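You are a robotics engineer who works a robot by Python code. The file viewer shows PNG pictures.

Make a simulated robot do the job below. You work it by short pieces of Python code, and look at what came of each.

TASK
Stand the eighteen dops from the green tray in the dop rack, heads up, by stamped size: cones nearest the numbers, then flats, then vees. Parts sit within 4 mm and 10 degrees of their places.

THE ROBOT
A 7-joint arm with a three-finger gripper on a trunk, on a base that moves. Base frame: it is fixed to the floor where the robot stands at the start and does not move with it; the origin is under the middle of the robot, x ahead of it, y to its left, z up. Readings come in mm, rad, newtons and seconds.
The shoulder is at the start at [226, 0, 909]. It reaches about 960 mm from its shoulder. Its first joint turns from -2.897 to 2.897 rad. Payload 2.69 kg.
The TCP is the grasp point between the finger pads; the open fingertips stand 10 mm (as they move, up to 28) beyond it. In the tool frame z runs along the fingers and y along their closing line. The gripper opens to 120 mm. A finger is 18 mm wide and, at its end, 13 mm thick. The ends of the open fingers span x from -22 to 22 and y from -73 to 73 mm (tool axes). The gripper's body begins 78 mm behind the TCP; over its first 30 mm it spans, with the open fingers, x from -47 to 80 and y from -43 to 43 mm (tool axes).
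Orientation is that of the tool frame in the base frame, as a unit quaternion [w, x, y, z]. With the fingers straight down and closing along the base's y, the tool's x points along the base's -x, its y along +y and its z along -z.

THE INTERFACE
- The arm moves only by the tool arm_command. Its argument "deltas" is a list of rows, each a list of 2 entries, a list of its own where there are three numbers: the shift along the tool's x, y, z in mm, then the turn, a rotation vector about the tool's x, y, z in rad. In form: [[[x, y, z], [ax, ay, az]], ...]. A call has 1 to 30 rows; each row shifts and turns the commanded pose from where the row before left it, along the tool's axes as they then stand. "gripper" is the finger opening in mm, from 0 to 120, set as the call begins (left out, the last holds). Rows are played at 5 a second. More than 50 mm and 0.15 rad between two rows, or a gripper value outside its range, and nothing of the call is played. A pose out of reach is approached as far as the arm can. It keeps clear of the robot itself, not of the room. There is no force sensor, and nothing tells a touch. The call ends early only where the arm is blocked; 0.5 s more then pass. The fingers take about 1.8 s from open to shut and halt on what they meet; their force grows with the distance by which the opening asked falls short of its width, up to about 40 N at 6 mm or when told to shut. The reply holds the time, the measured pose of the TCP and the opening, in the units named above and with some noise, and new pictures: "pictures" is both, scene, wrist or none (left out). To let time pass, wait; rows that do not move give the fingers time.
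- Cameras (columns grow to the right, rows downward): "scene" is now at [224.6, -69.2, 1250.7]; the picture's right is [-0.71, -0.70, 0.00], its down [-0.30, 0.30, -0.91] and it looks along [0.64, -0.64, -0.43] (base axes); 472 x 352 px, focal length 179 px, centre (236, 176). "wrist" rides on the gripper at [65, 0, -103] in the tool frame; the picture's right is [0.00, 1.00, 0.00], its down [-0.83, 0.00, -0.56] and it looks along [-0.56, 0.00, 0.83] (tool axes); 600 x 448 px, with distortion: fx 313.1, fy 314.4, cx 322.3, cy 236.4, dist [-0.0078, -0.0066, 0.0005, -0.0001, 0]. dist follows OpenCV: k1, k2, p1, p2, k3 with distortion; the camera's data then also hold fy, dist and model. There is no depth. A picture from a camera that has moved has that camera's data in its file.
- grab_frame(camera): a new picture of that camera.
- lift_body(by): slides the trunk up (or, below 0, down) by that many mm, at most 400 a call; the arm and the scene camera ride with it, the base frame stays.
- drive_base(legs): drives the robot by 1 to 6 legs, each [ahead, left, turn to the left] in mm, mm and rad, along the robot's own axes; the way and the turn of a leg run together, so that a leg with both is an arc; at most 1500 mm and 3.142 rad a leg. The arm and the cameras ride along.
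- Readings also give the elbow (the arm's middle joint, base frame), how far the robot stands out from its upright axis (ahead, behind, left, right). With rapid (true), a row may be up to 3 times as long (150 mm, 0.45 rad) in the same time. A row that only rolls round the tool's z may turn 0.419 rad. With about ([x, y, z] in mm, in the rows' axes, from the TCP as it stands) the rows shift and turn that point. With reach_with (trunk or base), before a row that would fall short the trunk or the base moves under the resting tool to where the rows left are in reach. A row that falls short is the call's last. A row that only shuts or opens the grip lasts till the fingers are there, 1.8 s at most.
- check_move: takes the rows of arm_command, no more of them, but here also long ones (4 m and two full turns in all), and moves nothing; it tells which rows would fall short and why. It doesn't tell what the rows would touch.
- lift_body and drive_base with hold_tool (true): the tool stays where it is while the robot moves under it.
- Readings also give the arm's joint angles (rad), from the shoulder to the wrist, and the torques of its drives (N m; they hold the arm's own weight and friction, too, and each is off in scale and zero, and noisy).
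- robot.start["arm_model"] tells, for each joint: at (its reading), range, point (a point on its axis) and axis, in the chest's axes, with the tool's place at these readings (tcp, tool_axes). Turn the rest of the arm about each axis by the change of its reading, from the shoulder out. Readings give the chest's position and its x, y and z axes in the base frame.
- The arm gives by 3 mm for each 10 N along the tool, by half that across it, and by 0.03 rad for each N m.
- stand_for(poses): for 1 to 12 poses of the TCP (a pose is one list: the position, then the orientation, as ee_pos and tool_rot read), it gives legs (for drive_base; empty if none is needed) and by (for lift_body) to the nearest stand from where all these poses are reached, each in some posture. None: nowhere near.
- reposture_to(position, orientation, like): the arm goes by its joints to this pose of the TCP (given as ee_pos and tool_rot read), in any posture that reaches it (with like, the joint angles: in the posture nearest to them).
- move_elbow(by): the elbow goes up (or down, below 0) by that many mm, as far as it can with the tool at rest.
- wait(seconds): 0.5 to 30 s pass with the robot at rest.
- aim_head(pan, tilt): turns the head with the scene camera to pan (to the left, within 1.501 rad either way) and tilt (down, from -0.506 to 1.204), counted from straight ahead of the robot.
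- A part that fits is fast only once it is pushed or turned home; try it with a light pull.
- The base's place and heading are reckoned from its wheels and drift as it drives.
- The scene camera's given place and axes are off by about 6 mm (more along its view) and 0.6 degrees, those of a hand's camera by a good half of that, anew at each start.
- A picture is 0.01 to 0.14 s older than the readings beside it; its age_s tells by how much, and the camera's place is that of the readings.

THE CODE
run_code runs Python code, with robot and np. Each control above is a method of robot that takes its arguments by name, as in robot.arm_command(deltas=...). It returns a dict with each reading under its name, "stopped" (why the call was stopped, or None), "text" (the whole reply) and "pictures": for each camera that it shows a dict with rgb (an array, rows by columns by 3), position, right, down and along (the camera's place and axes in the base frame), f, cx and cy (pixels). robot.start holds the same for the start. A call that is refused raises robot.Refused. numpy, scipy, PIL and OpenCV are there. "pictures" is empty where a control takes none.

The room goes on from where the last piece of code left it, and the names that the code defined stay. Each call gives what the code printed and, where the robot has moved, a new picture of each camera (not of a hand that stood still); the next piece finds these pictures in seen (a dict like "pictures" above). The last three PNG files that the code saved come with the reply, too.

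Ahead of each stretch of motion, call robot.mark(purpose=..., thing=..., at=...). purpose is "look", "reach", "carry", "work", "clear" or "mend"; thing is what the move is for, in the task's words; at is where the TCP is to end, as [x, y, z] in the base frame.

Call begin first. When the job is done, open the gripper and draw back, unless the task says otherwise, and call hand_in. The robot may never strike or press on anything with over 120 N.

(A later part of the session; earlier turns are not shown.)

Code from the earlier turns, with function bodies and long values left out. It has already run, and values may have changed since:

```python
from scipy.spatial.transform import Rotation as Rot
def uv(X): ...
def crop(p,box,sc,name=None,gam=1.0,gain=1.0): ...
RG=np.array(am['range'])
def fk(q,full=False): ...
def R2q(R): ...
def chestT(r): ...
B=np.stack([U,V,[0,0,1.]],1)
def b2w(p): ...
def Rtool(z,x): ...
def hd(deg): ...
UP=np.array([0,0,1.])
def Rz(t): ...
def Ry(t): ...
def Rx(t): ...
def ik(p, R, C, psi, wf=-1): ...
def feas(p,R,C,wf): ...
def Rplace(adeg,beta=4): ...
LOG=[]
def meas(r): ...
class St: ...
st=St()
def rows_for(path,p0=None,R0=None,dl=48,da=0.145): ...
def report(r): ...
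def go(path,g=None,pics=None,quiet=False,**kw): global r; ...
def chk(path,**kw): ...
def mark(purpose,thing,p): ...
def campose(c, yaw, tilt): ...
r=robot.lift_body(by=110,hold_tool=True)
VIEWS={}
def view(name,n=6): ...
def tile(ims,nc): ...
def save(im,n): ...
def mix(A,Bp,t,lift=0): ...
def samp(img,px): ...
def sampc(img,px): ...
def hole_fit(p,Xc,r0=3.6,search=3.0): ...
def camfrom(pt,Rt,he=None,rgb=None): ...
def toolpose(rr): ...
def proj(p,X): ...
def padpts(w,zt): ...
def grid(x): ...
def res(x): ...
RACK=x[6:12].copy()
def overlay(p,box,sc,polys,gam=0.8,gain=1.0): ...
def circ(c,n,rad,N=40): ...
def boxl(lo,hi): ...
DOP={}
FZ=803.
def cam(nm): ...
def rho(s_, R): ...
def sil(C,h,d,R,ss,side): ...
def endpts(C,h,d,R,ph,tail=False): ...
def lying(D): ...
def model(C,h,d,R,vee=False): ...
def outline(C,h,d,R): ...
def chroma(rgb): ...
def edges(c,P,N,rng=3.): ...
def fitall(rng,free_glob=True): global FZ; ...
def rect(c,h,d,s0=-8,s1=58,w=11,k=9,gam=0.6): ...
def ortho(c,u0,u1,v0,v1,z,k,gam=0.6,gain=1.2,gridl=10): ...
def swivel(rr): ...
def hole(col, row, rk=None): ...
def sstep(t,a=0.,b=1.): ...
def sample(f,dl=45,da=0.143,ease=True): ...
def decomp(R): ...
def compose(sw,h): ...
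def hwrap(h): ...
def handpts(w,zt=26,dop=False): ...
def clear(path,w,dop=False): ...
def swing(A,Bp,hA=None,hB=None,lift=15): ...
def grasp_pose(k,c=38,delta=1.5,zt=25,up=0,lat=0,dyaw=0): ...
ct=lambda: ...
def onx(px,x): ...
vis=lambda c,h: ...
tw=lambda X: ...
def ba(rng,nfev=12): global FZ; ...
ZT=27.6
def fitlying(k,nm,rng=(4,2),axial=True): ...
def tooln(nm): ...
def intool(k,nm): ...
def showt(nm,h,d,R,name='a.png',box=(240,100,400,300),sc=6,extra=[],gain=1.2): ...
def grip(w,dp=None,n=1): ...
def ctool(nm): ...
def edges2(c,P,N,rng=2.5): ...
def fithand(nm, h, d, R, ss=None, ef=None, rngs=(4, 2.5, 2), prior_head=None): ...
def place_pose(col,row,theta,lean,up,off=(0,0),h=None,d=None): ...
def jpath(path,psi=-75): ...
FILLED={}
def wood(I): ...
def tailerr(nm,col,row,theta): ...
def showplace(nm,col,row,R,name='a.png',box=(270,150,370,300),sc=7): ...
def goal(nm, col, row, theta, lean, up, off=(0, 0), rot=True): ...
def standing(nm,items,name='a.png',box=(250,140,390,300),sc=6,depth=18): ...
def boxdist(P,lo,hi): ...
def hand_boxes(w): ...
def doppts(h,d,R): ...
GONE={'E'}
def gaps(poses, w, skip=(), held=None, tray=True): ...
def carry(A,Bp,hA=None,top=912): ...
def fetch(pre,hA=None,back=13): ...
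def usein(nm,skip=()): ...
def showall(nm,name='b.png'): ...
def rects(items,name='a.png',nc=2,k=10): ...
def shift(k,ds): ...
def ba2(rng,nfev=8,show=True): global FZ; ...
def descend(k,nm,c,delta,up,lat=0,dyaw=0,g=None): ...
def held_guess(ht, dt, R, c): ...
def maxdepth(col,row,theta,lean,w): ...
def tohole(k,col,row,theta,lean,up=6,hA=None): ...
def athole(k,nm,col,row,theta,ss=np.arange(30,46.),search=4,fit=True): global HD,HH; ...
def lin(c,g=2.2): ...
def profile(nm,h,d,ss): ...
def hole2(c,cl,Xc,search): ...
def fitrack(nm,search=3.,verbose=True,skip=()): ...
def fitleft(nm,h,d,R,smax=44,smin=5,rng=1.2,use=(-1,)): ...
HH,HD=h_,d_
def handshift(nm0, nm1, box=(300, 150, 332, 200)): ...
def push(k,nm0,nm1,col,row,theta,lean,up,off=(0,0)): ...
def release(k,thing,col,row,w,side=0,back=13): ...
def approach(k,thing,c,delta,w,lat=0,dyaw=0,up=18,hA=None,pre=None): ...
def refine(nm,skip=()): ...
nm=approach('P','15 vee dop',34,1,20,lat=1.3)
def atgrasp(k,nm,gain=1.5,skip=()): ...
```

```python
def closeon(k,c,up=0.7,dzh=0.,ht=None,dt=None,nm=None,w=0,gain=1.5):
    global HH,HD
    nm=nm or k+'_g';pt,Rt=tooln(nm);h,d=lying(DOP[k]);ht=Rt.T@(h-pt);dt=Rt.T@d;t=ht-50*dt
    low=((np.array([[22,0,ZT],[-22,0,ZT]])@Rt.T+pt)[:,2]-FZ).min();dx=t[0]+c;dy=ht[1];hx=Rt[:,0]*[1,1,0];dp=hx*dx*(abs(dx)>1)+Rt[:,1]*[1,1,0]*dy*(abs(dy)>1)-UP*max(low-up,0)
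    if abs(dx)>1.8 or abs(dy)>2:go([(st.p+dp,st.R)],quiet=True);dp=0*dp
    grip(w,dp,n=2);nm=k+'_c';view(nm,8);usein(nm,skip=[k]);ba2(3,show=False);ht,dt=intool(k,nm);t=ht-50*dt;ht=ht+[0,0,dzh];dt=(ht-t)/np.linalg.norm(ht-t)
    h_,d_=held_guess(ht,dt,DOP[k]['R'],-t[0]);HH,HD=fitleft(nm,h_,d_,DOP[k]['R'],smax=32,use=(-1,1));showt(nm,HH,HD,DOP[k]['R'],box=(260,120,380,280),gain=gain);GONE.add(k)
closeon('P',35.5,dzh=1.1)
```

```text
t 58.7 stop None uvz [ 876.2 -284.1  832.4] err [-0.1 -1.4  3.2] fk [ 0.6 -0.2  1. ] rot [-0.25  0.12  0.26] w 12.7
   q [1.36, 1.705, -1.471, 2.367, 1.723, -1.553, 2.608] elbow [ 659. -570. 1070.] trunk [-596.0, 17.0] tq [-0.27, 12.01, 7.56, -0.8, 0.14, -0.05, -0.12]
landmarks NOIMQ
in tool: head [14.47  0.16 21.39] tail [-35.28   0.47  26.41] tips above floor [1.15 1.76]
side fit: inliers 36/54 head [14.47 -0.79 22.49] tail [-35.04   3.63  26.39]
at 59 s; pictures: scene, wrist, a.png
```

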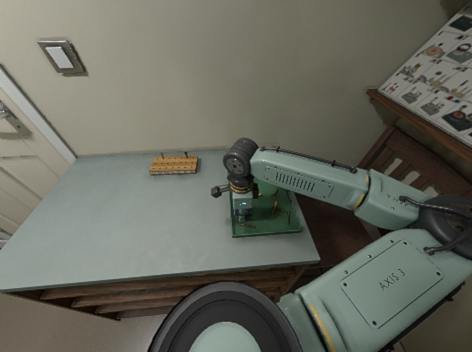

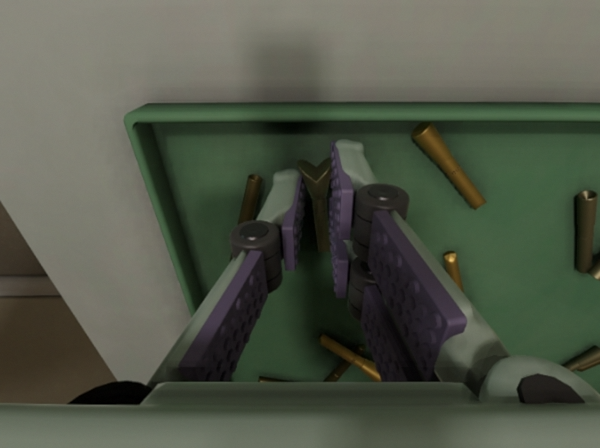

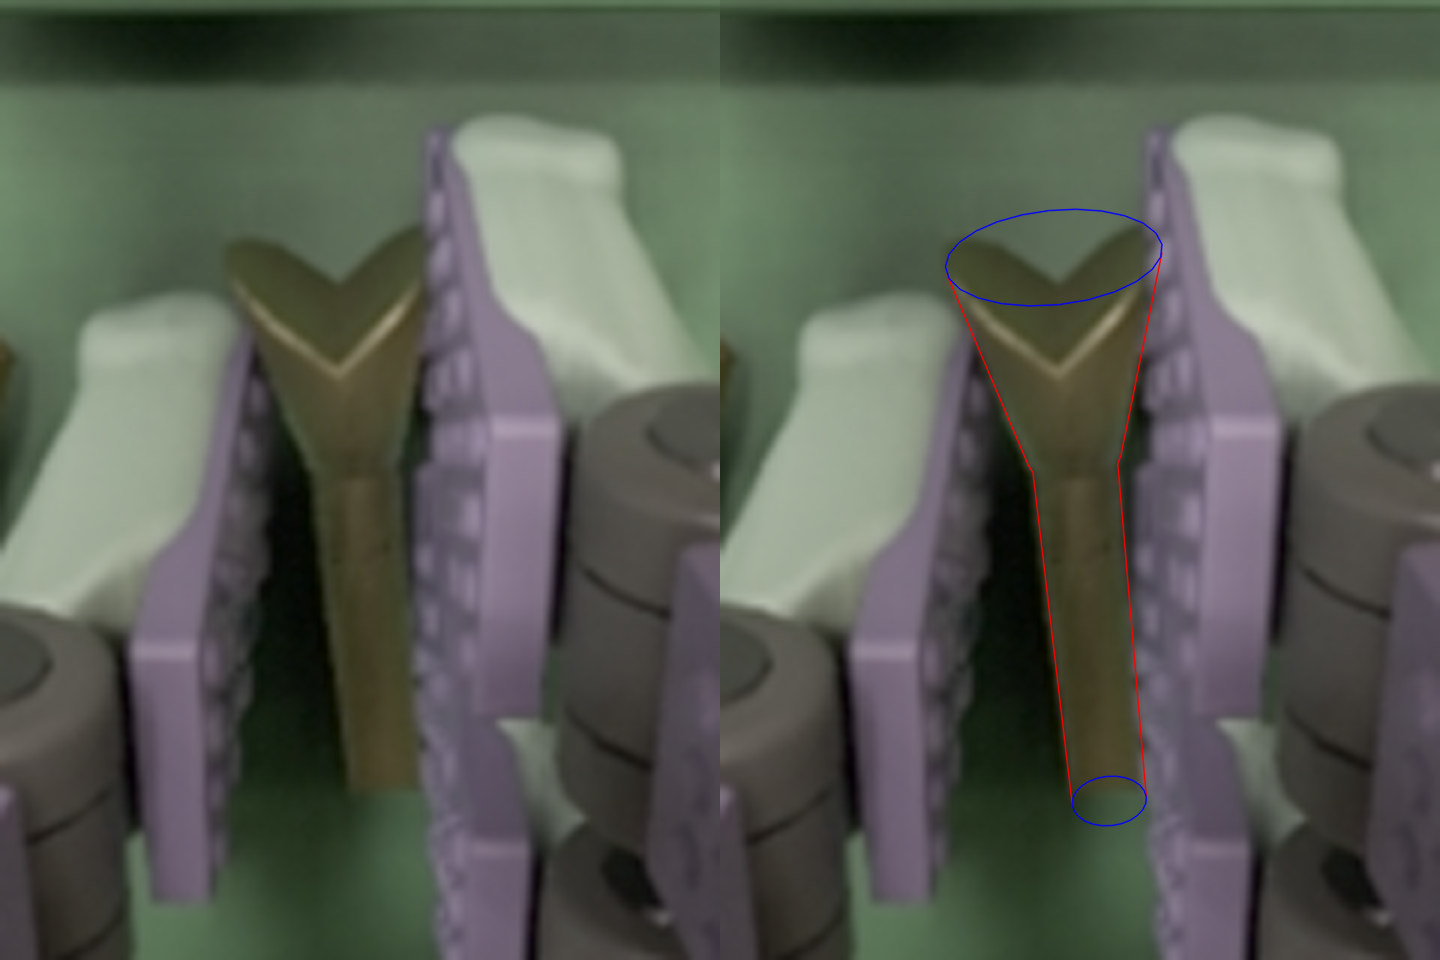

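```python
HH=HH+HD*1.2
def athole(k,nm,col,row,theta,search=4,smax=30):
    global HH,HD
    view(nm,8);fitrack(nm,search);HH,HD=fitleft(nm,HH,HD,DOP[k]['R'],smax=smax);e=tailerr(nm,col,row,theta);showplace(nm,col,row,DOP[k]['R']);return e
def run(path,g=None):
    if len(path)>30:go(path[:len(path)-30 if len(path)>38 else 9],g=g,quiet=True);go(path[len(path)-30 if len(path)>38 else 9:])
    else:go(path,g=g)
for th in(0,10,15):print(th,gaps([place_pose(0,2,th,1,-8)],12.7),gaps([place_pose(0,2,th,1,-8)],18))
path,fin,gp=tohole('P',0,2,12,1.0,up=7);assert min(gp.values())>0.5
mark('carry','15 vee dop',fin[0]);run(path);e=athole('P','P_h',0,2,12)
```

```text
0 {'hole15': 0.0} {'hole15': -2.6}
10 {'hole15': -0.5} {'hole15': -3.1}
15 {'hole15': -0.5} {'hole15': -2.7}
lowest z per row [830. 843. 852. 860. 867. 873. 877. 880. 882. 883. 883. 882. 881. 880. 878. 877. 876. 875. 874. 874. 874. 874. 875. 877. 879. 880. 878. 877. 876. 875. 875.
 875. 872. 867. 861. 855. 841. 827. 812.]  max u 1191.0
max depth 10.2 {'hole15': -1.1, 'Q': 3.3, 'wallL': 8.2} q [ 0.75  1.75 -2.09  2.11 -0.26 -1.16 -0.93]
38 rows: every row is in reach
Traceback (most recent call last):
  File "code52", line 10, in <module>
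    path,fin,gp=tohole('P',0,2,12,1.0,up=7);assert min(gp.values())>0.5
                                                   ^^^^^^^^^^^^^^^^^^^^
AssertionError
at 59 s; pictures: scene, wrist
```

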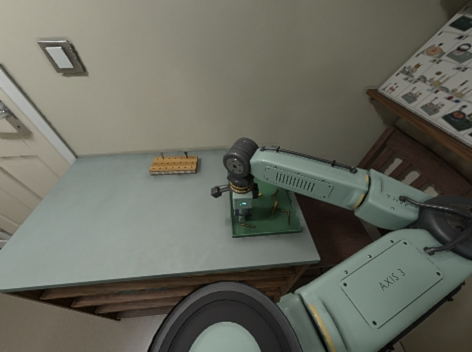

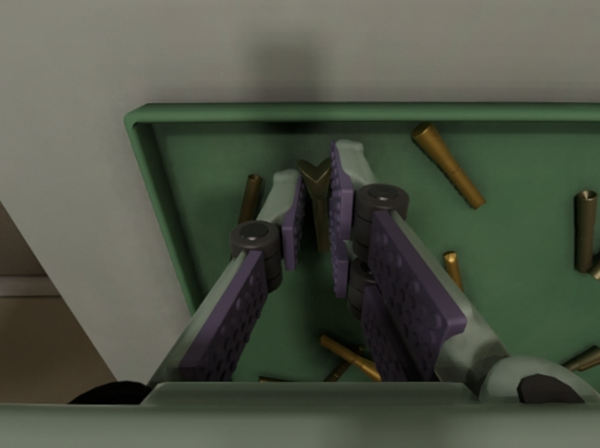

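```python
for th in(20,25,30,35):
    ps=[place_pose(0,2,th,1,u_) for u_ in(7,0,-8.5)];print(th,gaps(ps,12.7),gaps(ps[-1:],18),ik(*ps[-1],chestT(r),np.radians(-70)).round(2),uv(ps[-1][0]-235*ps[-1][1][:,2]).round(0))
```

```text
20 {'hole15': 0.1} {'hole15': -1.5} [ 0.87  1.68 -2.04  2.1  -0.39 -0.93 -0.97] [[ 939. -190.  876.]]
25 {'hole15': 1.2} {'hole15': 0.2} [ 0.92  1.68 -2.04  2.08 -0.48 -0.8  -0.92] [[ 947. -210.  876.]]
30 {'hole15': 2.5} {'hole15': 2.1} [ 0.95  1.68 -2.04  2.05 -0.6  -0.67 -0.84] [[ 957. -230.  876.]]
35 {'hole15': 4.0} {'hole15': 3.9} [ 0.98  1.67 -2.03  2.   -0.76 -0.55 -0.71] [[ 969. -249.  876.]]
at 59 s; pictures: none, as the robot has not moved
```

```python
path,fin,gp=tohole('P',0,2,28,2.5,up=7);jpath(path,-75);assert min(gp.values())>0.5
mark('carry','15 vee dop',fin[0]);run(path);e=athole('P','P_h',0,2,28)
```

```text
lowest z per row [830. 843. 852. 860. 867. 872. 876. 879. 881. 883. 883. 883. 882. 881. 880. 879. 878. 877. 875. 875. 874. 874. 874. 874. 875. 877. 879. 880. 878. 877. 876.
 875. 875. 875. 872. 867. 861. 856. 842. 828. 812.]  max u 1197.0
max depth 10.1 {'hole15': 0.9, 'Q': 3.3, 'wallL': 8.2} q [ 0.91  1.76 -2.08  2.06 -0.53 -0.73 -0.81]
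40 rows: every row is in reach
[ 1.38  1.89 -1.46  2.35  1.86 -1.43  2.56] [ 876. -283.  856.]
[ 1.38  1.93 -1.37  2.31  1.95 -1.48  1.98] [ 882. -279.  893.]
[ 1.39  1.94 -1.33  2.3   1.94 -1.39  1.43] [ 905. -266.  910.]
[ 1.37  1.94 -1.35  2.29  1.85 -1.26  0.91] [ 940. -245.  912.]
[ 1.32  1.93 -1.4   2.28  1.71 -1.1   0.43] [ 982. -219.  912.]
[ 1.26  1.9  -1.46  2.26  1.52 -0.93 -0.  ] [1028. -192.  912.]
[ 1.19  1.87 -1.55  2.23  1.25 -0.77 -0.37] [1073. -165.  912.]
[ 1.11  1.83 -1.64  2.18  0.9  -0.65 -0.67] [1112. -141.  912.]
[ 1.05  1.79 -1.72  2.14  0.5  -0.58 -0.91] [1142. -123.  912.]
[ 1.01  1.73 -1.81  2.11  0.06 -0.58 -1.14] [1159. -113.  904.]
[ 0.98  1.64 -1.95  2.08 -0.41 -0.66 -1.04] [1160. -112.  870.]
t 67.7 stop None uvz [1160.2 -112.3  870.3] err [-0.2 -0.   0.4] fk [ 1.1 -0.9  0.2] rot [-0.06  0.14 -0.09] w 12.7
   q [1.07, 1.34, -1.766, 2.077, -0.157, -0.565, -1.571] elbow [ 749. -515.  926.] trunk [-596.0, 17.0] tq [0.03, 15.54, 12.02, 2.85, -0.97, 0.17, -0.12]
rack [1153.84  -23.35  825.72] yaw -2.13 holes [0, 2, 3, 4, 5, 6, 7, 9, 10, 11, 12, 13, 14, 17, 18, 20] rms 0.04 sd [0.06 0.05 0.12]
side fit: inliers 23/25 head [15.66 -1.21 22.39] tail [-33.99   3.6   26.31]
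tail - hole: fwd -0.63 right 0.43 up 7.37   lean fwd 2.5 right -0.6
at 68 s; pictures: scene, wrist, a.png
```

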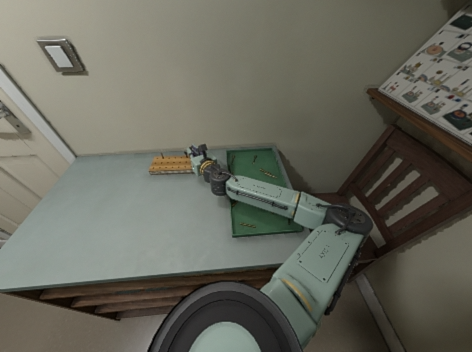

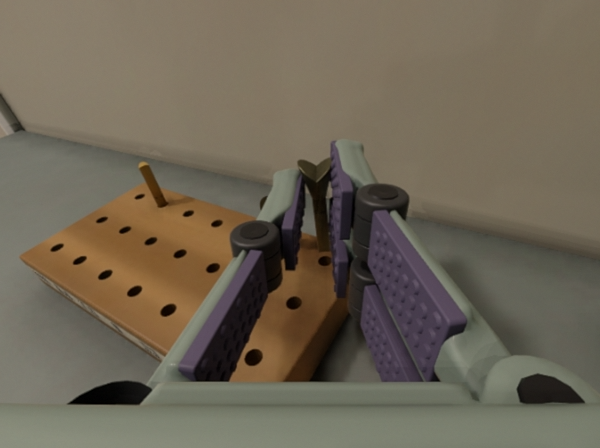

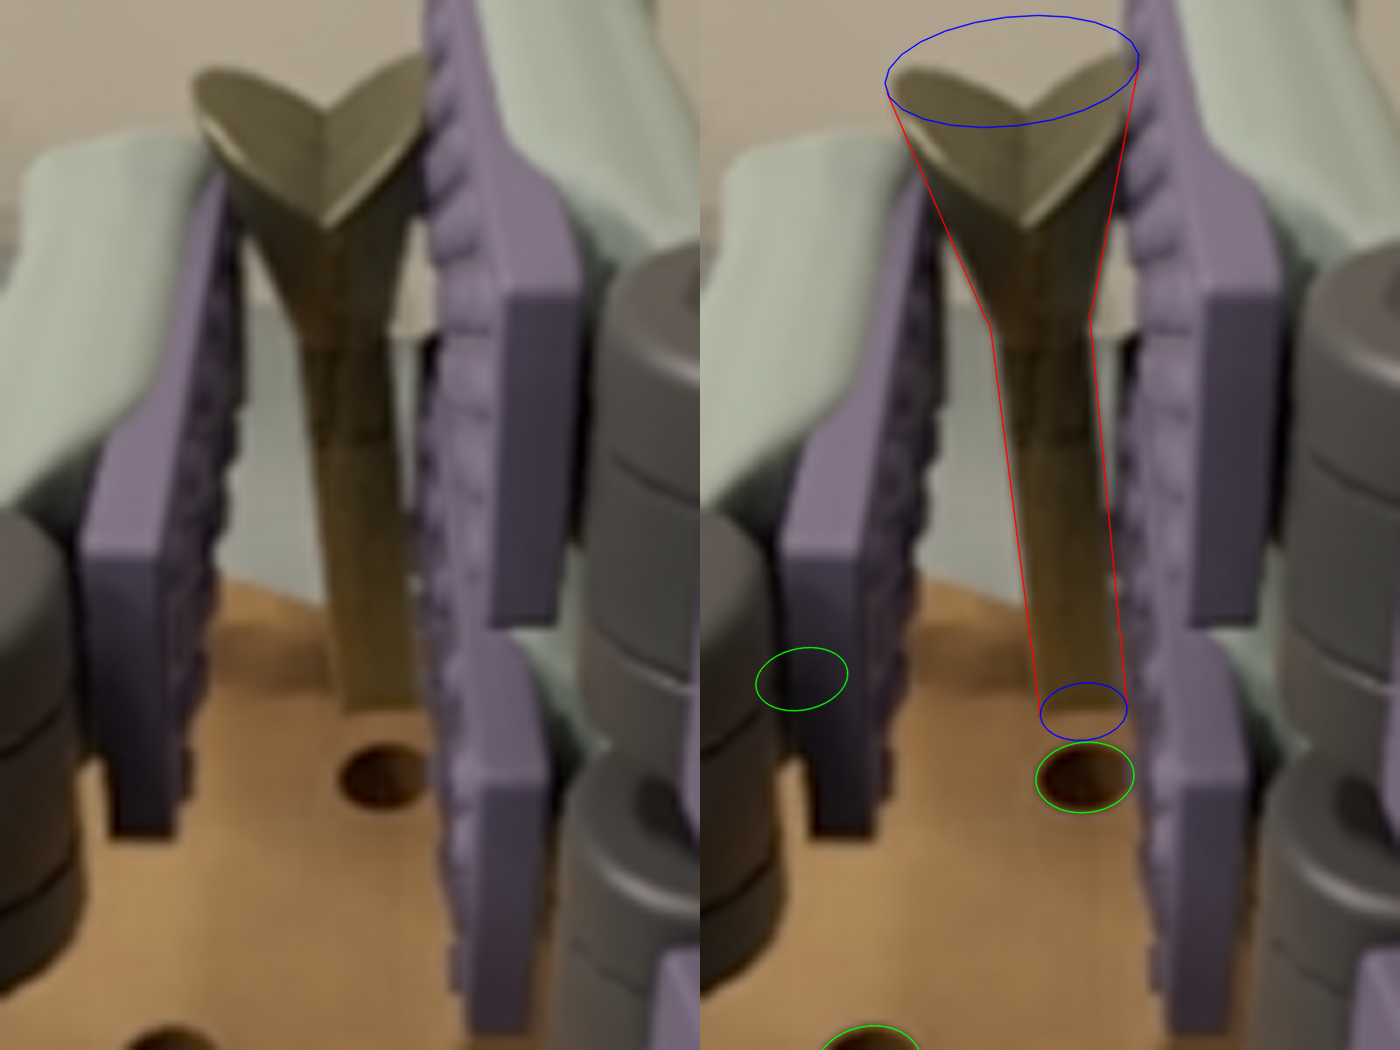

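```python
def insert(k,col,row,theta,lean,nm=None,off=(-0.1,0),tol=0.42):
    nm=nm or k+'_h';md=maxdepth(col,row,theta,lean,r['width']);dep=min(md-1.5,10.5)
    for it,up in enumerate((1.0,0.4,0.4)):
        go([goal(nm,col,row,theta,lean,up,off,rot=False)],quiet=True);nm=k+'_m%d'%it;view(nm,6);fitrack(nm,1.5,False);e=tailerr(nm,col,row,theta)
        if np.hypot(e@hd(theta)-off[0],e@hd(theta-90)-off[1])<tol:break
    else: showplace(nm,col,row,DOP[k]['R']);print('NOT CENTRED');return False
    e=push(k,nm,k+'_i',col,row,theta,lean,-4.0,off);sh=handshift(nm,k+'_i',(302,150,326,185))
    if e[2]>-2.9 or np.hypot(e[0],e[1])>1.1 or abs(sh[1])>0.7:showplace(k+'_i',col,row,DOP[k]['R']);print('CHECK');return False
    e=push(k,k+'_i',k+'_j',col,row,theta,lean,-dep,off);showplace(k+'_j',col,row,DOP[k]['R']);return e[2]<-dep+1.5 and abs(handshift(nm,k+'_j',(302,150,326,185))[1])<0.7
print(insert('P',0,2,28,2.5))
```

```text
tail - hole: fwd -0.21 right -0.84 up 1.59   lean fwd 2.4 right -0.6
tail - hole: fwd 0.01 right 0.39 up 0.68   lean fwd 2.4 right -0.6
t 69.5 stop None uvz [1160.7 -113.4  857.9] err [-0.1 -1.3  0.2] fk [-0.2 -0.2  1.1] rot [-0.13  0.15 -0.  ] w 12.7
   q [1.073, 1.311, -1.78, 2.068, -0.188, -0.557, -1.573] elbow [ 743. -514.  919.] trunk [-596.0, 17.0] tq [-0.28, 13.84, 11.13, 2.81, -1.11, 0.24, -0.06]
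rack [1154.19  -23.74  825.95] yaw -2.10 holes [2, 3, 4, 5, 6, 7, 9, 10, 11, 12, 13, 16, 17, 18, 20] rms 0.04 sd [0.07 0.05 0.11]
tail - hole: fwd -0.87 right -0.17 up -4.67   lean fwd 2.4 right -0.6
head shift px (0.0, 0.0, 1.0)
t 70.0 stop None uvz [1160.6 -113.4  852.7] err [-1.  -1.6 -1.2] fk [ 0.5 -1.2  0.1] rot [ 0.03  0.14 -0.01] w 12.7
   q [1.073, 1.3, -1.784, 2.059, -0.199, -0.552, -1.573] elbow [ 742. -517.  912.] trunk [-596.0, 17.0] tq [0.85, 13.87, 11.05, 2.79, -0.96, 0.11, -0.1]
rack [1153.88  -24.27  825.64] yaw -2.08 holes [1, 2, 3, 4, 5, 6, 7, 9, 10, 11, 12, 13, 16, 17, 18, 20] rms 0.03 sd [0.07 0.06 0.1 ]
tail - hole: fwd 0.03 right 0.15 up -9.35   lean fwd 2.4 right -0.5
head shift px (0.0, 0.0, 1.0)
True
at 70 s; pictures: scene, wrist, a.png
```

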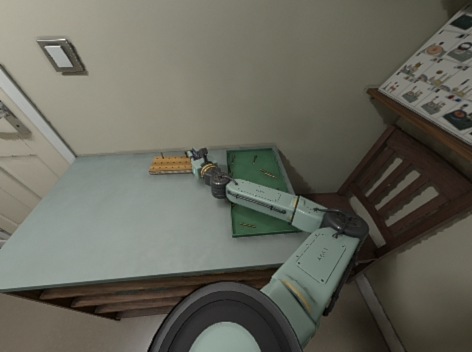

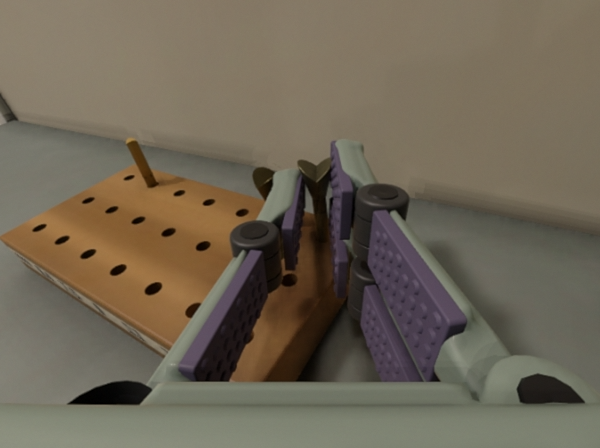

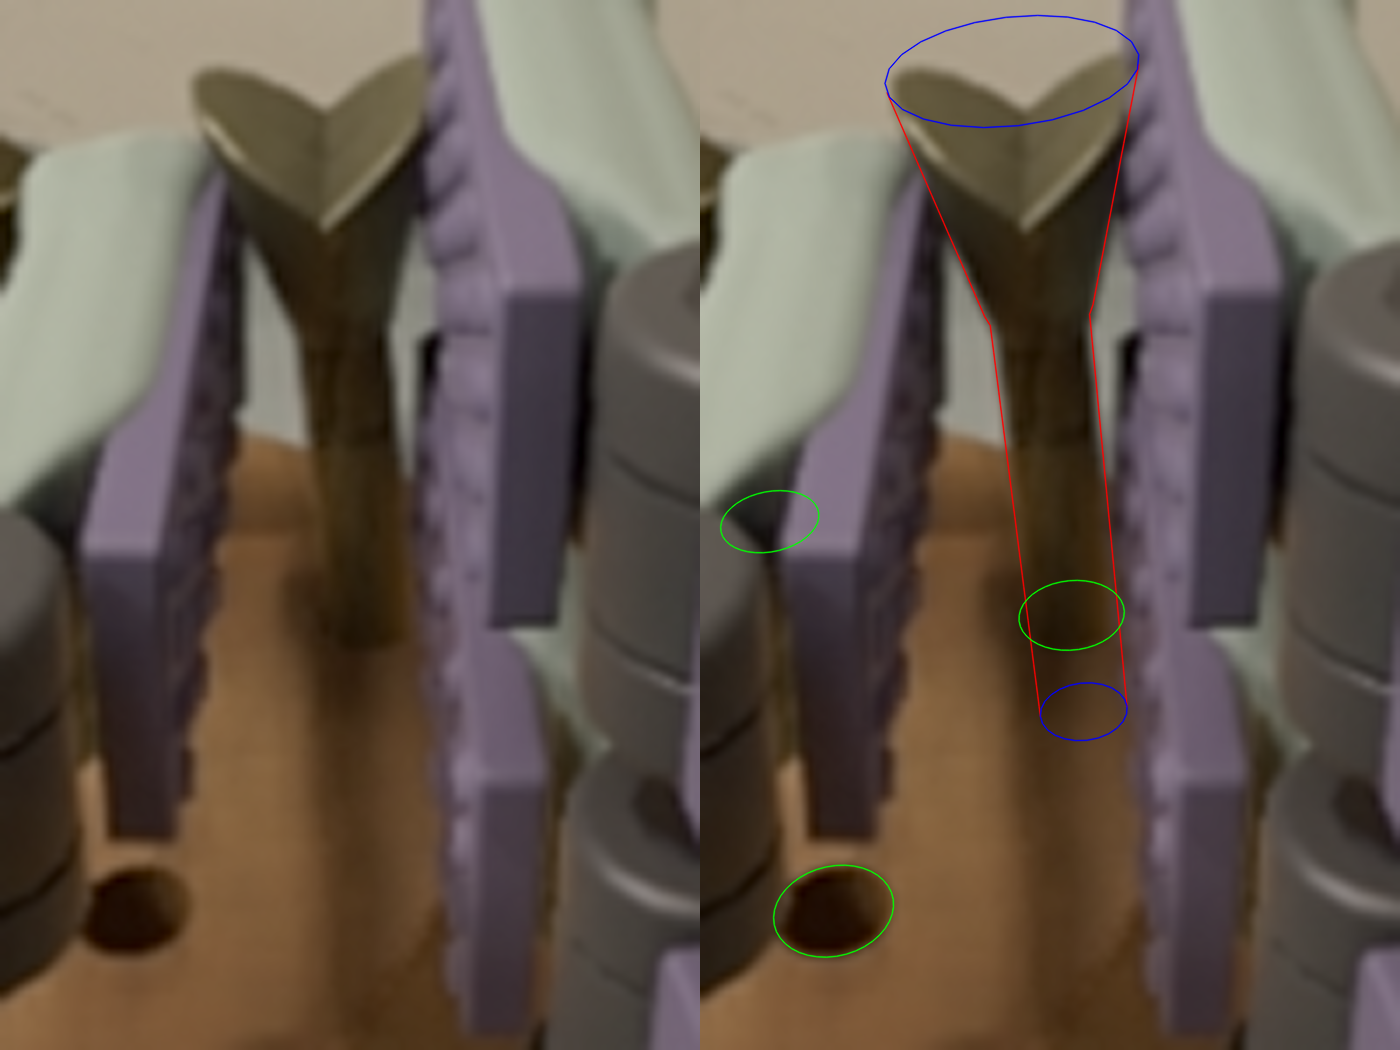

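```python
release('P','15 vee dop',0,2,20)
def grasp_axis(k,c,beta,zc,lat=0,up=0):
    h,d=lying(DOP[k]);b=np.radians(beta);n=-UP+d*d[2];n/=np.linalg.norm(n);z=n*np.cos(b)-d*np.sin(b);R=Rtool(z,d)
    return h-d*(50-c)-R@np.array([0,-lat,zc])+UP*up,R
h,d=lying(DOP['N']);print(uv(h),uv(h-50*d),np.degrees(np.arcsin(d[2])))
print(gaps([grasp_axis('N',35,2,25.1)],17))
rects([('N','P_g'),('N','J_g'),('N','v3'),('O','v3')],'b.png')
```

```text
t 71.6 stop None uvz [1138.8 -123.7  875.8] err [-3.4 -1.5 -2.1] fk [-1.1 -1.3 -0.7] rot [ 0.03  0.14 -0.01] w 20.3
   q [1.129, 1.36, -1.778, 2.149, -0.152, -0.576, -1.567] elbow [ 728. -530.  936.] trunk [-596.0, 17.0] tq [-0.16, 14.26, 10.52, 2.82, -0.89, 0.05, -0.16]
rack [1152.61  -23.36  826.06] yaw -1.99 holes [0, 2, 3, 4, 5, 6, 7, 10, 11, 12, 13, 17, 18, 20] rms 0.03 sd [0.09 0.06 0.15]
[[ 918.968 -412.28   817.851]] [[ 877.589 -386.984  805.692]] 14.074070480574555
{'N': 3.0, 'O': 1.6}
at 72 s; pictures: scene, wrist, a.png, b.png
```

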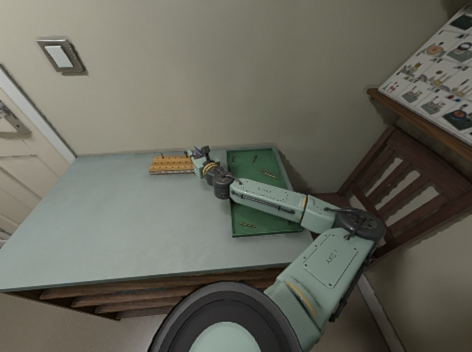

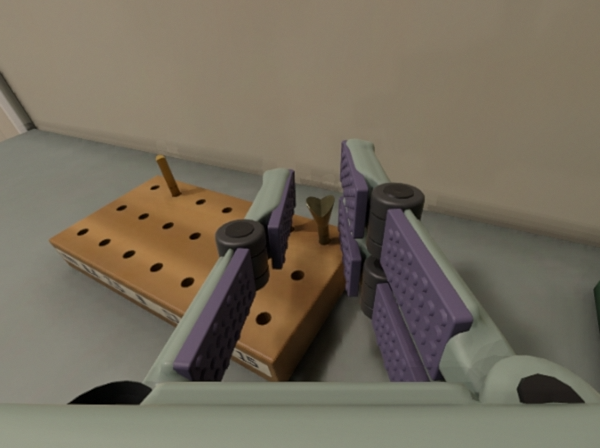

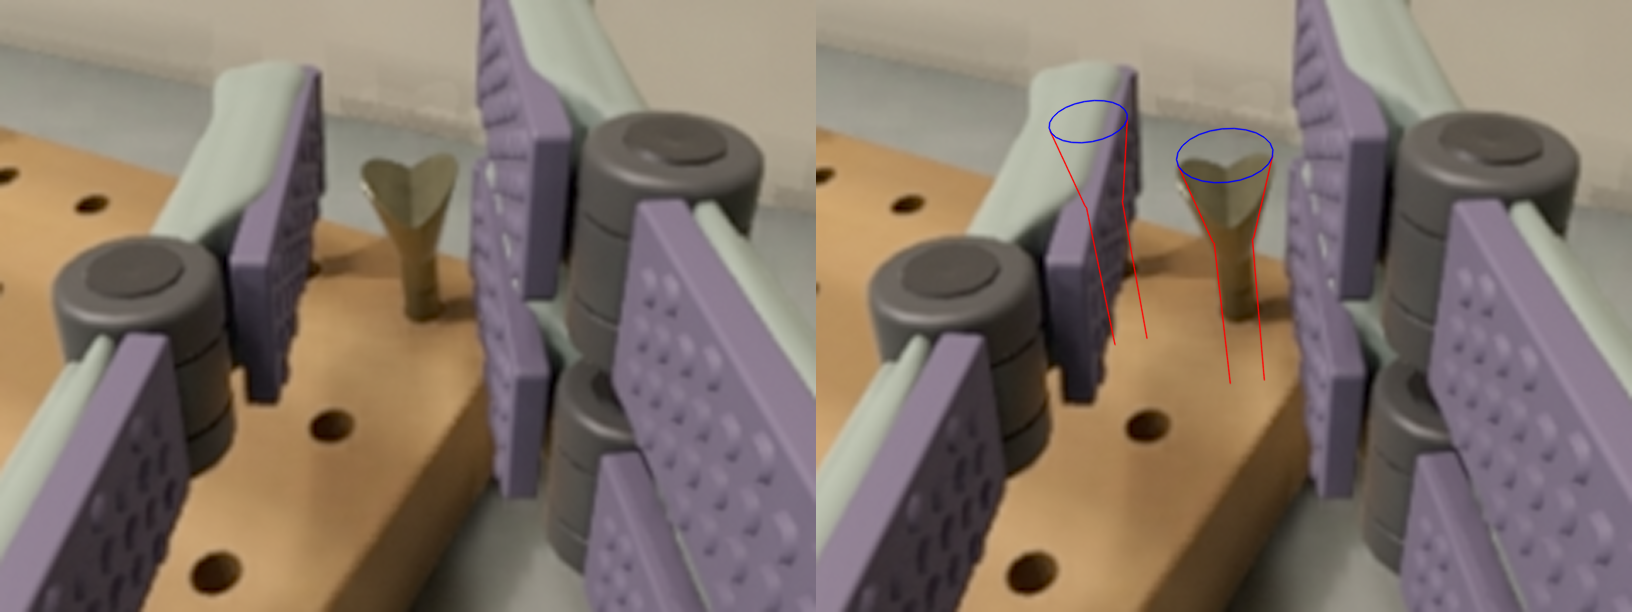

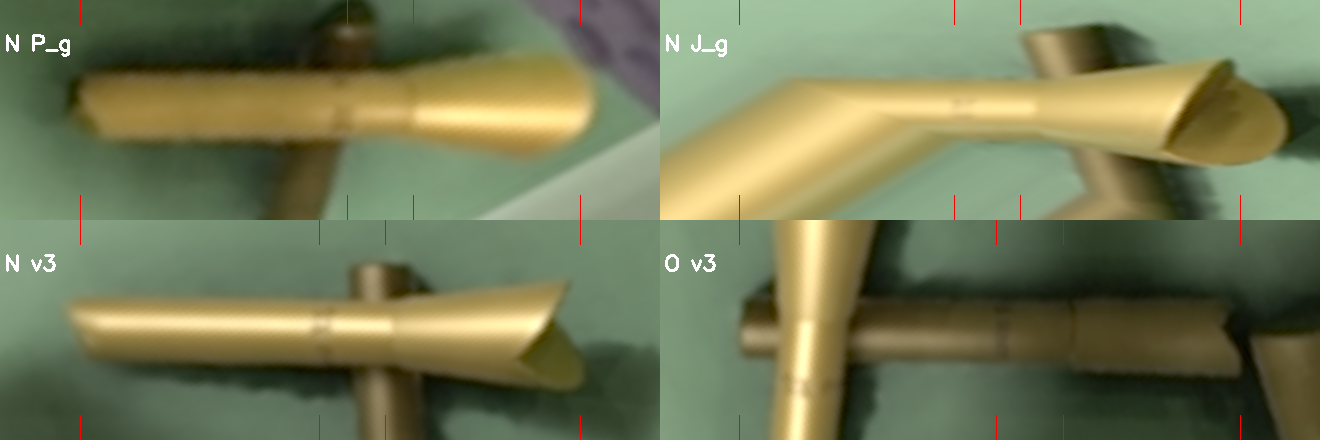

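```python
def simq(q,poses,C,W=np.ones(7),k=0.):
    q=np.array(q,float);Ci=np.linalg.inv(C);out=[];mid=RG.mean(1);rg=RG[:,1]-RG[:,0]
    for p,R in poses:
        pc=Ci[:3,:3]@p+Ci[:3,3];Rc=Ci[:3,:3]@R
        for it in range(4):
            T,pp,aa=fk(q,True);J=np.vstack([np.cross(aa,T[:3,3]-pp).T/1000,aa.T]);e=np.r_[(pc-T[:3,3])/1000,Rot.from_matrix(Rc@T[:3,:3].T).as_rotvec()]
            Jp=(J.T/W[:,None])@np.linalg.inv((J/W)@J.T+1e-7*np.eye(6));q=q+Jp@e*(0.5 if it==0 else 1)
            if it==0:q=q+(np.eye(7)-Jp@J)@(k*(mid-q))
        T,pp,aa=fk(q,True);out.append((q.copy(),uv(C[:3,:3]@pp[3]+C[:3,3])[0]))
    return out
h0=[l for l in LOG if abs(l[2]['t']-58.7)<0.06][-1]
for k_ in(0,0.02):
    o=simq(h0[2]['joint angles'],path,chestT(r),k=k_);print(k_,o[-1][0].round(2),o[-1][1].round(0))
print([1.07, 1.34, -1.766, 2.077, -0.157, -0.565, -1.571],[749,-515,926])
pre=grasp_axis('N',35,2,25.1,up=18);f=carry(pre,(st.p,st.R));pth=sample(lambda t:f(1-t));o=simq(r['joint angles'],pth,chestT(r));print([int(x[1][2]) for x in o],o[-1][0].round(2))
```

```text
0 [ 1.07  1.33 -1.76  2.08 -0.15 -0.57 -1.59] [ 747. -517.  926.]
0.02 [ 1.08  1.27 -1.73  2.08 -0.08 -0.56 -1.71] [ 741. -514.  904.]
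[1.07, 1.34, -1.766, 2.077, -0.157, -0.565, -1.571] [749, -515, 926]
[983, 1041, 1100, 1157, 1216, 1281, 1315, 1306, 1307, 1312, 1319, 1322, 1318] [ 1.55  2.59 -1.87  2.32  2.12 -0.68 -2.13]
at 72 s; pictures: none, as the robot has not moved
```

```python
def carry2(A,Bp,hA=None,top=912,bulge=0.,r0=0.06,r1=0.86,s0=0.14,s1=0.93):
    sa,ha=decomp(A[1]);sb,hb=decomp(Bp[1]);ha=hwrap(ha) if hA is None else hA;hb=hb%360 if hb%360>200 else hb%360+360
    big=np.clip((abs(hb-ha)-90)/200,0,1);t1=0.38-0.1*big;t2=0.66+0.1*big;side=np.cross(UP,sb);side/=np.linalg.norm(side)
    def f(t):
        p=A[0]+(Bp[0]-A[0])*sstep(t,0.08,0.86);zt=max(top,Bp[0][2]+2)
        p[2]=A[0][2]+(zt-A[0][2])*(1-(1-min(t/t1,1))**2)+(Bp[0][2]-zt)*sstep(t,t2,1.0)
        lin=lambda a_,b_:np.clip((t-a_)/(b_-a_),0,1);w=0.6*lin(s0,s1)+0.4*sstep(t,s0,s1)
        return p,compose(sa+(sb-sa)*w+side*bulge*np.sin(np.pi*w),ha+(hb-ha)*lin(r0,r1))
    return f
def bestpath(A,Bp,rev,hA=None,w=12,held=False,tail=[],zgoal=1080,verbose=True):
    C=chestT(r);res=[]
    for bulge in(0,-0.2,-0.4,0.2):
        for tm in((0.06,0.86,0.14,0.93),(0.06,0.7,0.25,0.93),(0.2,0.88,0.12,0.8)):
            f=carry2(A,Bp,hA,912,bulge,*tm);ts=np.linspace(0,1,26)[1:];o=simq(r['joint angles'],[f(1-t if rev else t) for t in ts]+tail,C)
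            Q=np.array([x[0] for x in o]);ez=np.array([x[1][2] for x in o]);mg=np.minimum(Q-RG[:,0],RG[:,1]-Q).min()
            cost=np.abs(np.diff(Q,axis=0)).max(1).sum()*2+max(0,0.08-mg)*60+max(0,980-ez.min())/12+abs(ez[-1]-zgoal)/60+abs(bulge)*1.5+(0.3 if tm[1]!=0.86 else 0)
            res.append((cost,bulge,tm,f,ez,mg,Q[-1]))
    res.sort(key=lambda x:x[0]);cost,bulge,tm,f,ez,mg,q=res[0]
    path=sample((lambda t:f(1-t)) if rev else f)
    if verbose:print('path: bulge',bulge,tm,'rows',len(path),'elbow z %d..%d end %d'%(ez.min(),ez.max(),ez[-1]),'joint margin %.2f'%mg,q.round(2))
    return path
def clear(path,w,dop=False):
    Hp=handpts(w,dop=dop);X=np.array([(Hp@x[1].T+x[0])@B for x in path]);z=X[:,:,2].min(1)
    print('lowest z: mid %d end %s  max u %d'%(z[2:-4].min() if len(z)>7 else z.min(),z[-4:].round(0),X[:,:,0].max()));return z
pth=bestpath(pre,(st.p,st.R),True);clear(pth,17);print(gaps([(st.p,st.R)]+pth,17))
```

```text
path: bulge -0.4 (0.06, 0.86, 0.14, 0.93) rows 14 elbow z 937..1167 end 1146 joint margin 0.12 [ 1.65  1.93 -1.51  2.32  1.68 -1.31 -1.88]
lowest z: mid 876 end [872. 864. 844. 827.]  max u 1178
{'hole14': 10.9, 'N': 11.4}
at 72 s; pictures: none, as the robot has not moved
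```

```python
def approach(k,thing,pre,w,hA=None,up=17):
    path=bestpath(pre,(st.p,st.R),True,hA);clear(path,w);gp=gaps([(st.p,st.R)]+path,w);print(gp);assert min(list(gp.values())+[9])>1.5
    mark('reach',thing,pre[0]-UP*up)
    if len(path)>30:go(path[:-9] if len(path)<40 else path[:30],g=w,quiet=True);go(path[-9:] if len(path)<40 else path[30:])
    else:go(path,g=w)
    nm=k+'_pre';view(nm,8);return nm
nm=approach('N','11 vee dop',pre,17);refine(nm);showall(nm);rects([('N',nm),('O',nm),('R',nm),('L',nm)])
h,d=lying(DOP['N']);print(uv(h),uv(h-50*d),np.degrees(np.arcsin(d[2])))
```

```text
path: bulge -0.4 (0.06, 0.86, 0.14, 0.93) rows 14 elbow z 937..1167 end 1146 joint margin 0.12 [ 1.65  1.93 -1.51  2.32  1.68 -1.31 -1.88]
lowest z: mid 876 end [872. 864. 844. 827.]  max u 1178
{'hole14': 10.9, 'N': 11.4}
t 74.9 stop None uvz [ 903.6 -404.   857.2] err [ 1.5 -2.1  0.5] fk [ 0.8 -3.1  0.1] rot [ 0.01  0.2  -0.15] w 16.7
   q [1.641, 1.833, -1.473, 2.314, 1.623, -1.395, -1.878] elbow [ 561. -578. 1117.] trunk [-596.0, 17.0] tq [0.2, 13.26, 9.42, -2.22, -0.43, 0.08, -0.08]
landmarks LNRKHIMQ
FZ 802.35 he [-3.79  1.26  0.98] [-0.02  0.46 -0.22]
view fix [ 0.06  1.1  -0.55]
[[ 918.817 -412.513  817.369]] [[ 877.434 -387.031  805.616]] 13.594946766614493
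at 75 s; pictures: scene, wrist, b.png, a.png
```

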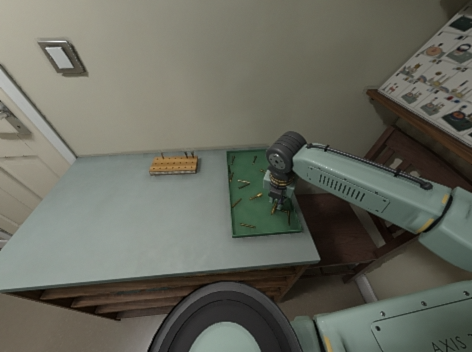

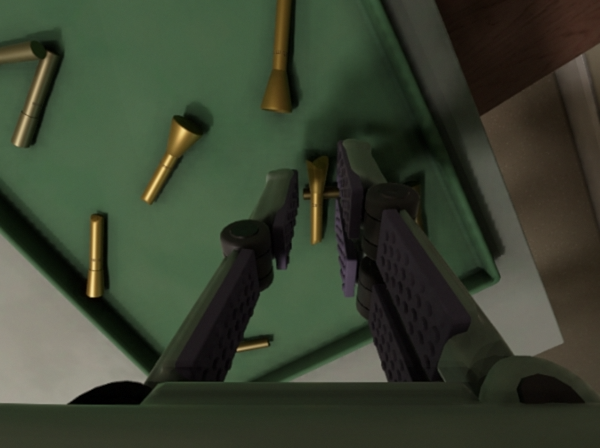

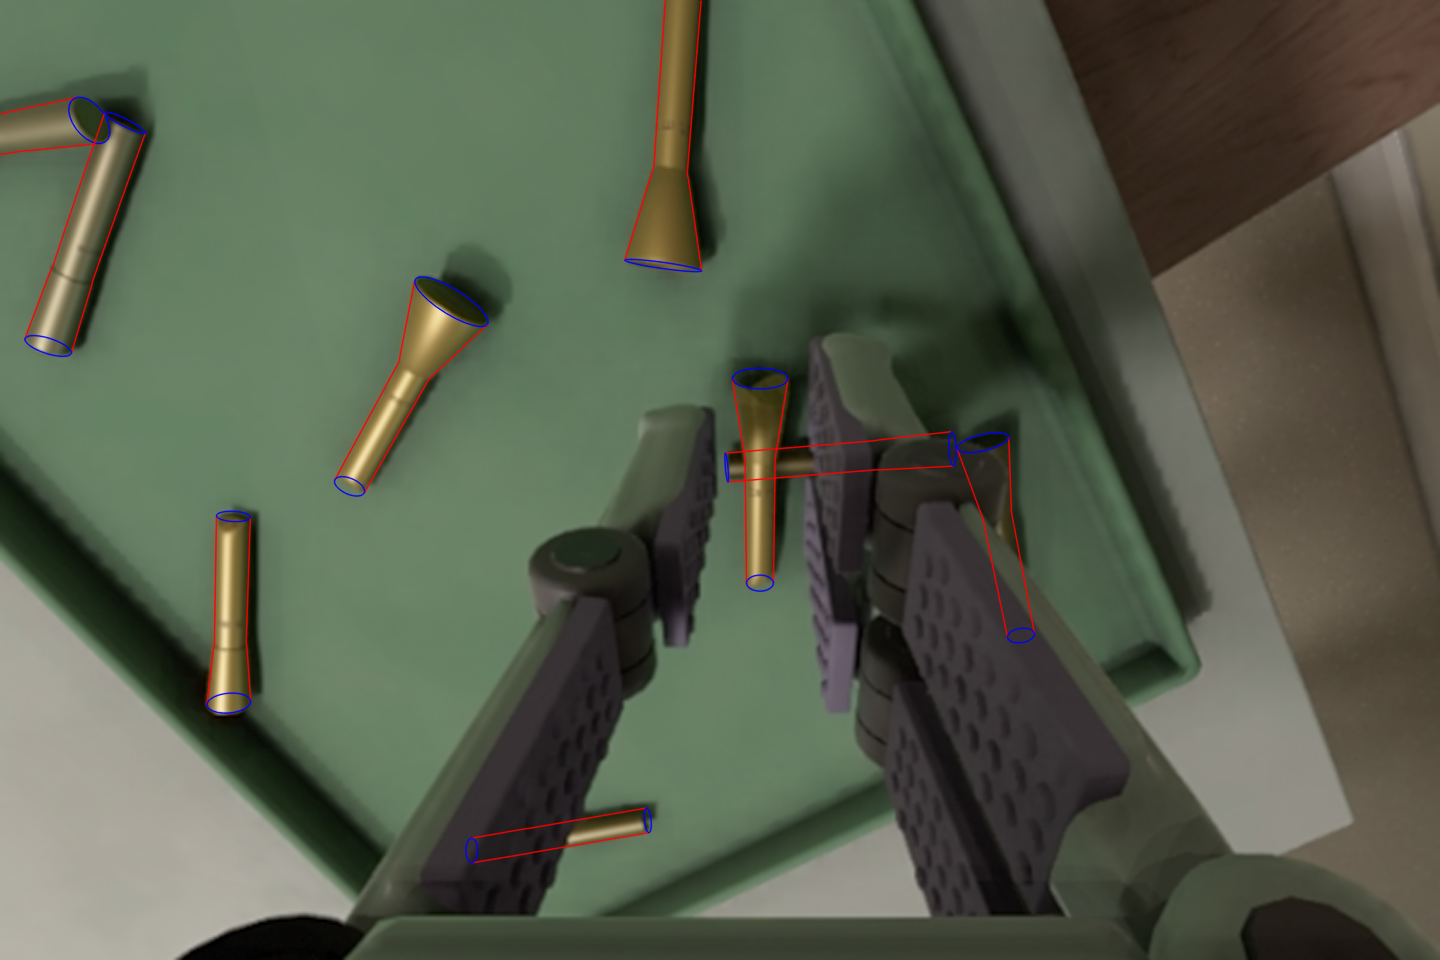

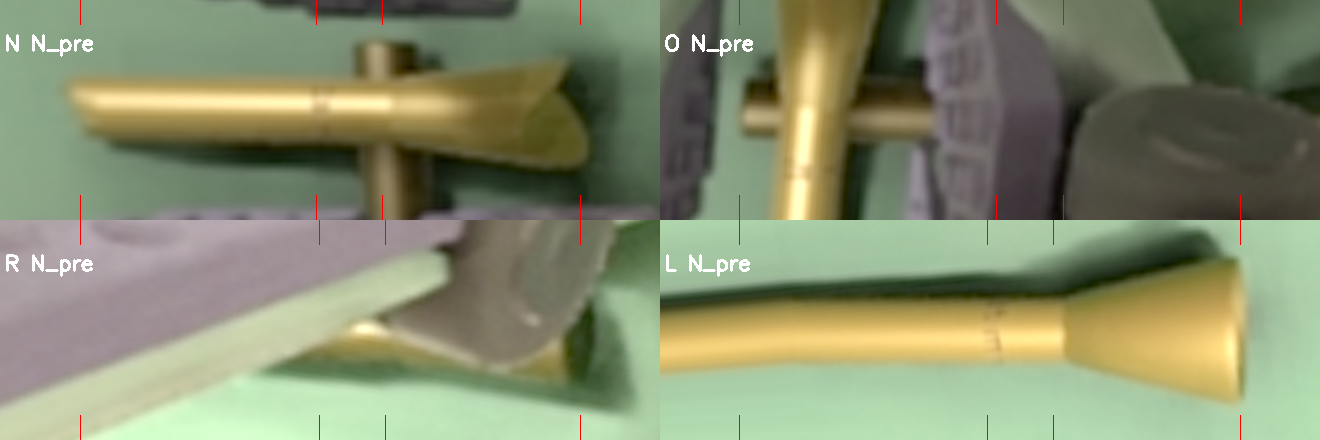

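```python
def descend_to(nm,pose,g=None,via=True):
    pt,Rt=tooln(nm);cp,cR=VIEWS[nm]['cmd'];p,R=pose;Rn=R@Rt.T@cR;tp=cp+(p-pt)
    go(([(tp+UP*5,Rn)] if via else [])+[(tp,Rn)],g=g)
ps=grasp_axis('N',35,2,24.4);print(gaps([ps],17))
descend_to('N_pre',ps);ht,dt=atgrasp('N','N_g')
```

```text
{'N': 3.0, 'O': 0.6}
t 75.7 stop None uvz [ 901.1 -402.4  838.9] err [-0.3 -1.6  0.9] fk [-0.4 -2.   0.5] rot [-0.06 -0.05  0.14] w 16.7
   q [1.627, 1.824, -1.525, 2.318, 1.597, -1.374, -1.861] elbow [ 566. -578. 1111.] trunk [-596.0, 17.0] tq [1.07, 12.6, 8.77, -1.84, -0.16, 0.05, -0.01]
landmarks LNRKMQ
in tool: head [16.02 -0.17 24.63] tail [-33.94  -0.01  26.65] tips above floor [13.25  4.62]
at 76 s; pictures: scene, wrist, a.png
```

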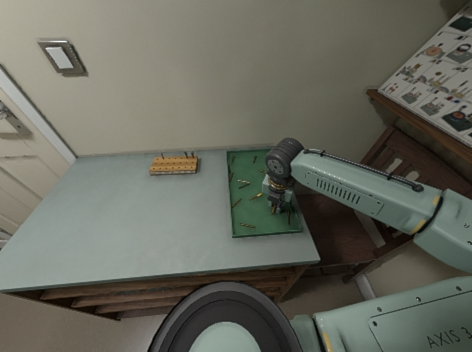

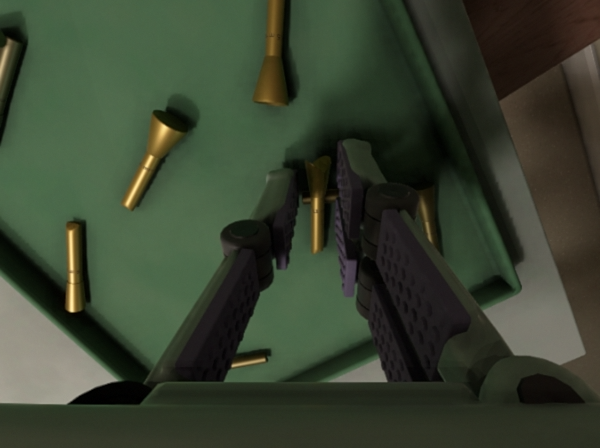

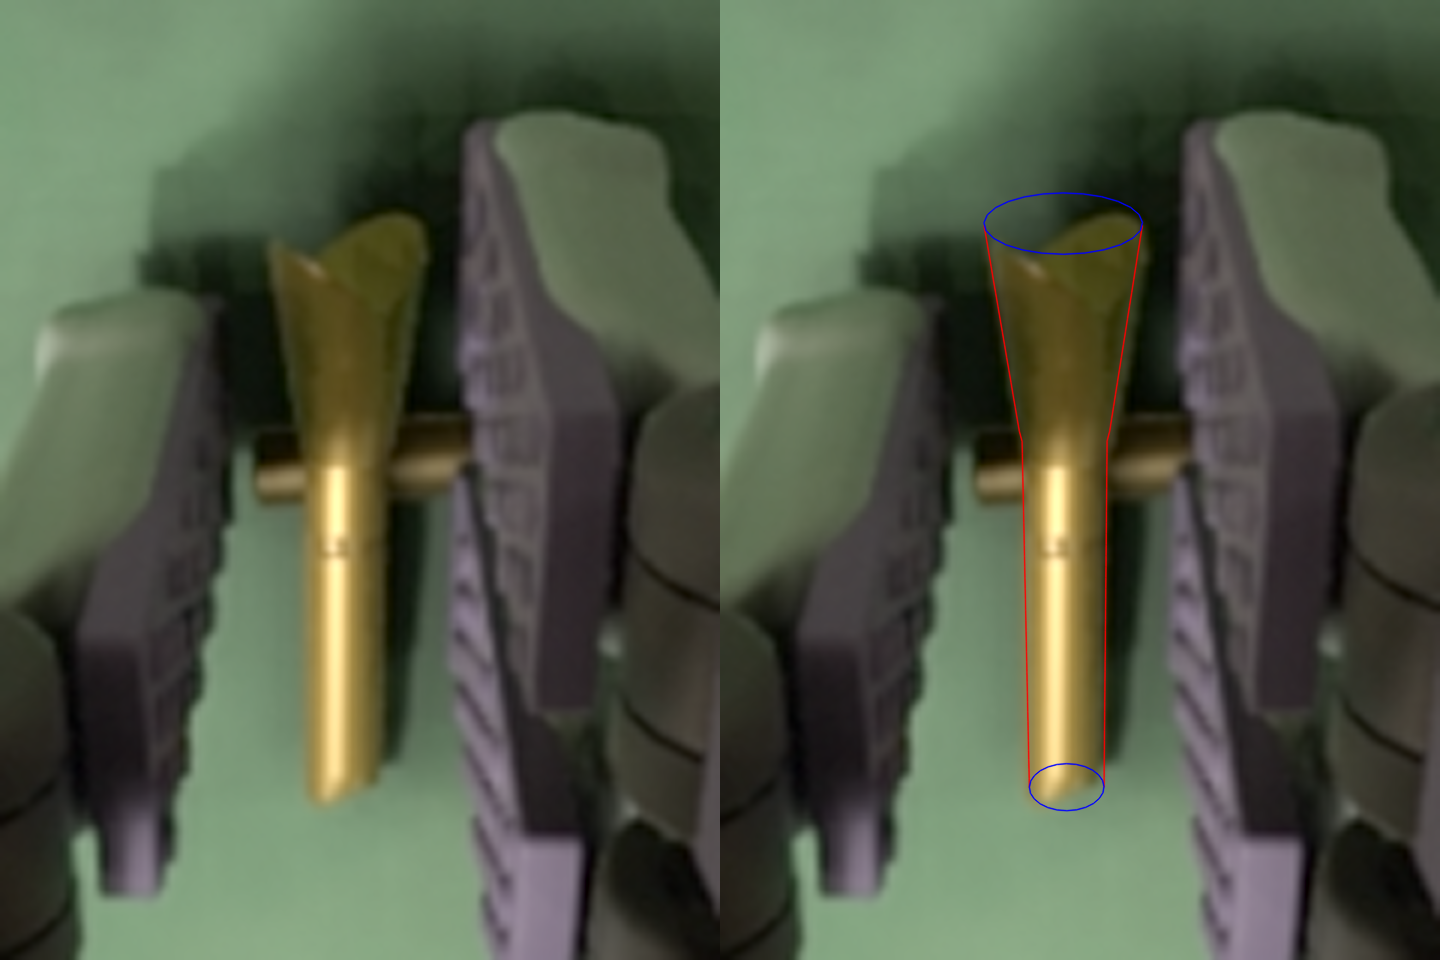

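```python
def closed(k,dzh=0.,gain=1.5):
    global HH,HD
    nm=k+'_c';view(nm,8);usein(nm,skip=[k]);ba2(3,show=False);ht,dt=intool(k,nm);t=ht-50*dt;ht=ht+[0,0,dzh];dt=(ht-t)/np.linalg.norm(ht-t)
    h_,d_=held_guess(ht,dt,DOP[k]['R'],-t[0]);HH,HD=fitleft(nm,h_,d_,DOP[k]['R'],smax=32,use=(-1,1));showt(nm,HH,HD,DOP[k]['R'],box=(260,120,380,280),gain=gain);GONE.add(k)
grip(0,st.R@np.array([1.2,0,0.9]),n=2);closed('N',0.5)
```

```text
t 76.5 stop None uvz [ 903.4 -402.   838.5] err [ 0.8 -0.5  1.1] fk [-0.7 -1.5 -0.2] rot [-0.05 -0.06 -0.02] w 9.9
   q [1.623, 1.822, -1.529, 2.314, 1.595, -1.375, -1.861] elbow [ 571. -580. 1109.] trunk [-596.0, 17.0] tq [-0.32, 11.96, 8.37, -1.63, -0.1, 0.27, -0.12]
landmarks LRKM
in tool: head [15.04 -0.13 23.62] tail [-34.91  -0.02  25.67] tips above floor [12.41  3.84]
side fit: inliers 33/54 head [15.04  1.4  24.12] tail [-34.83   3.42  25.67]
at 77 s; pictures: scene, wrist, a.png
```

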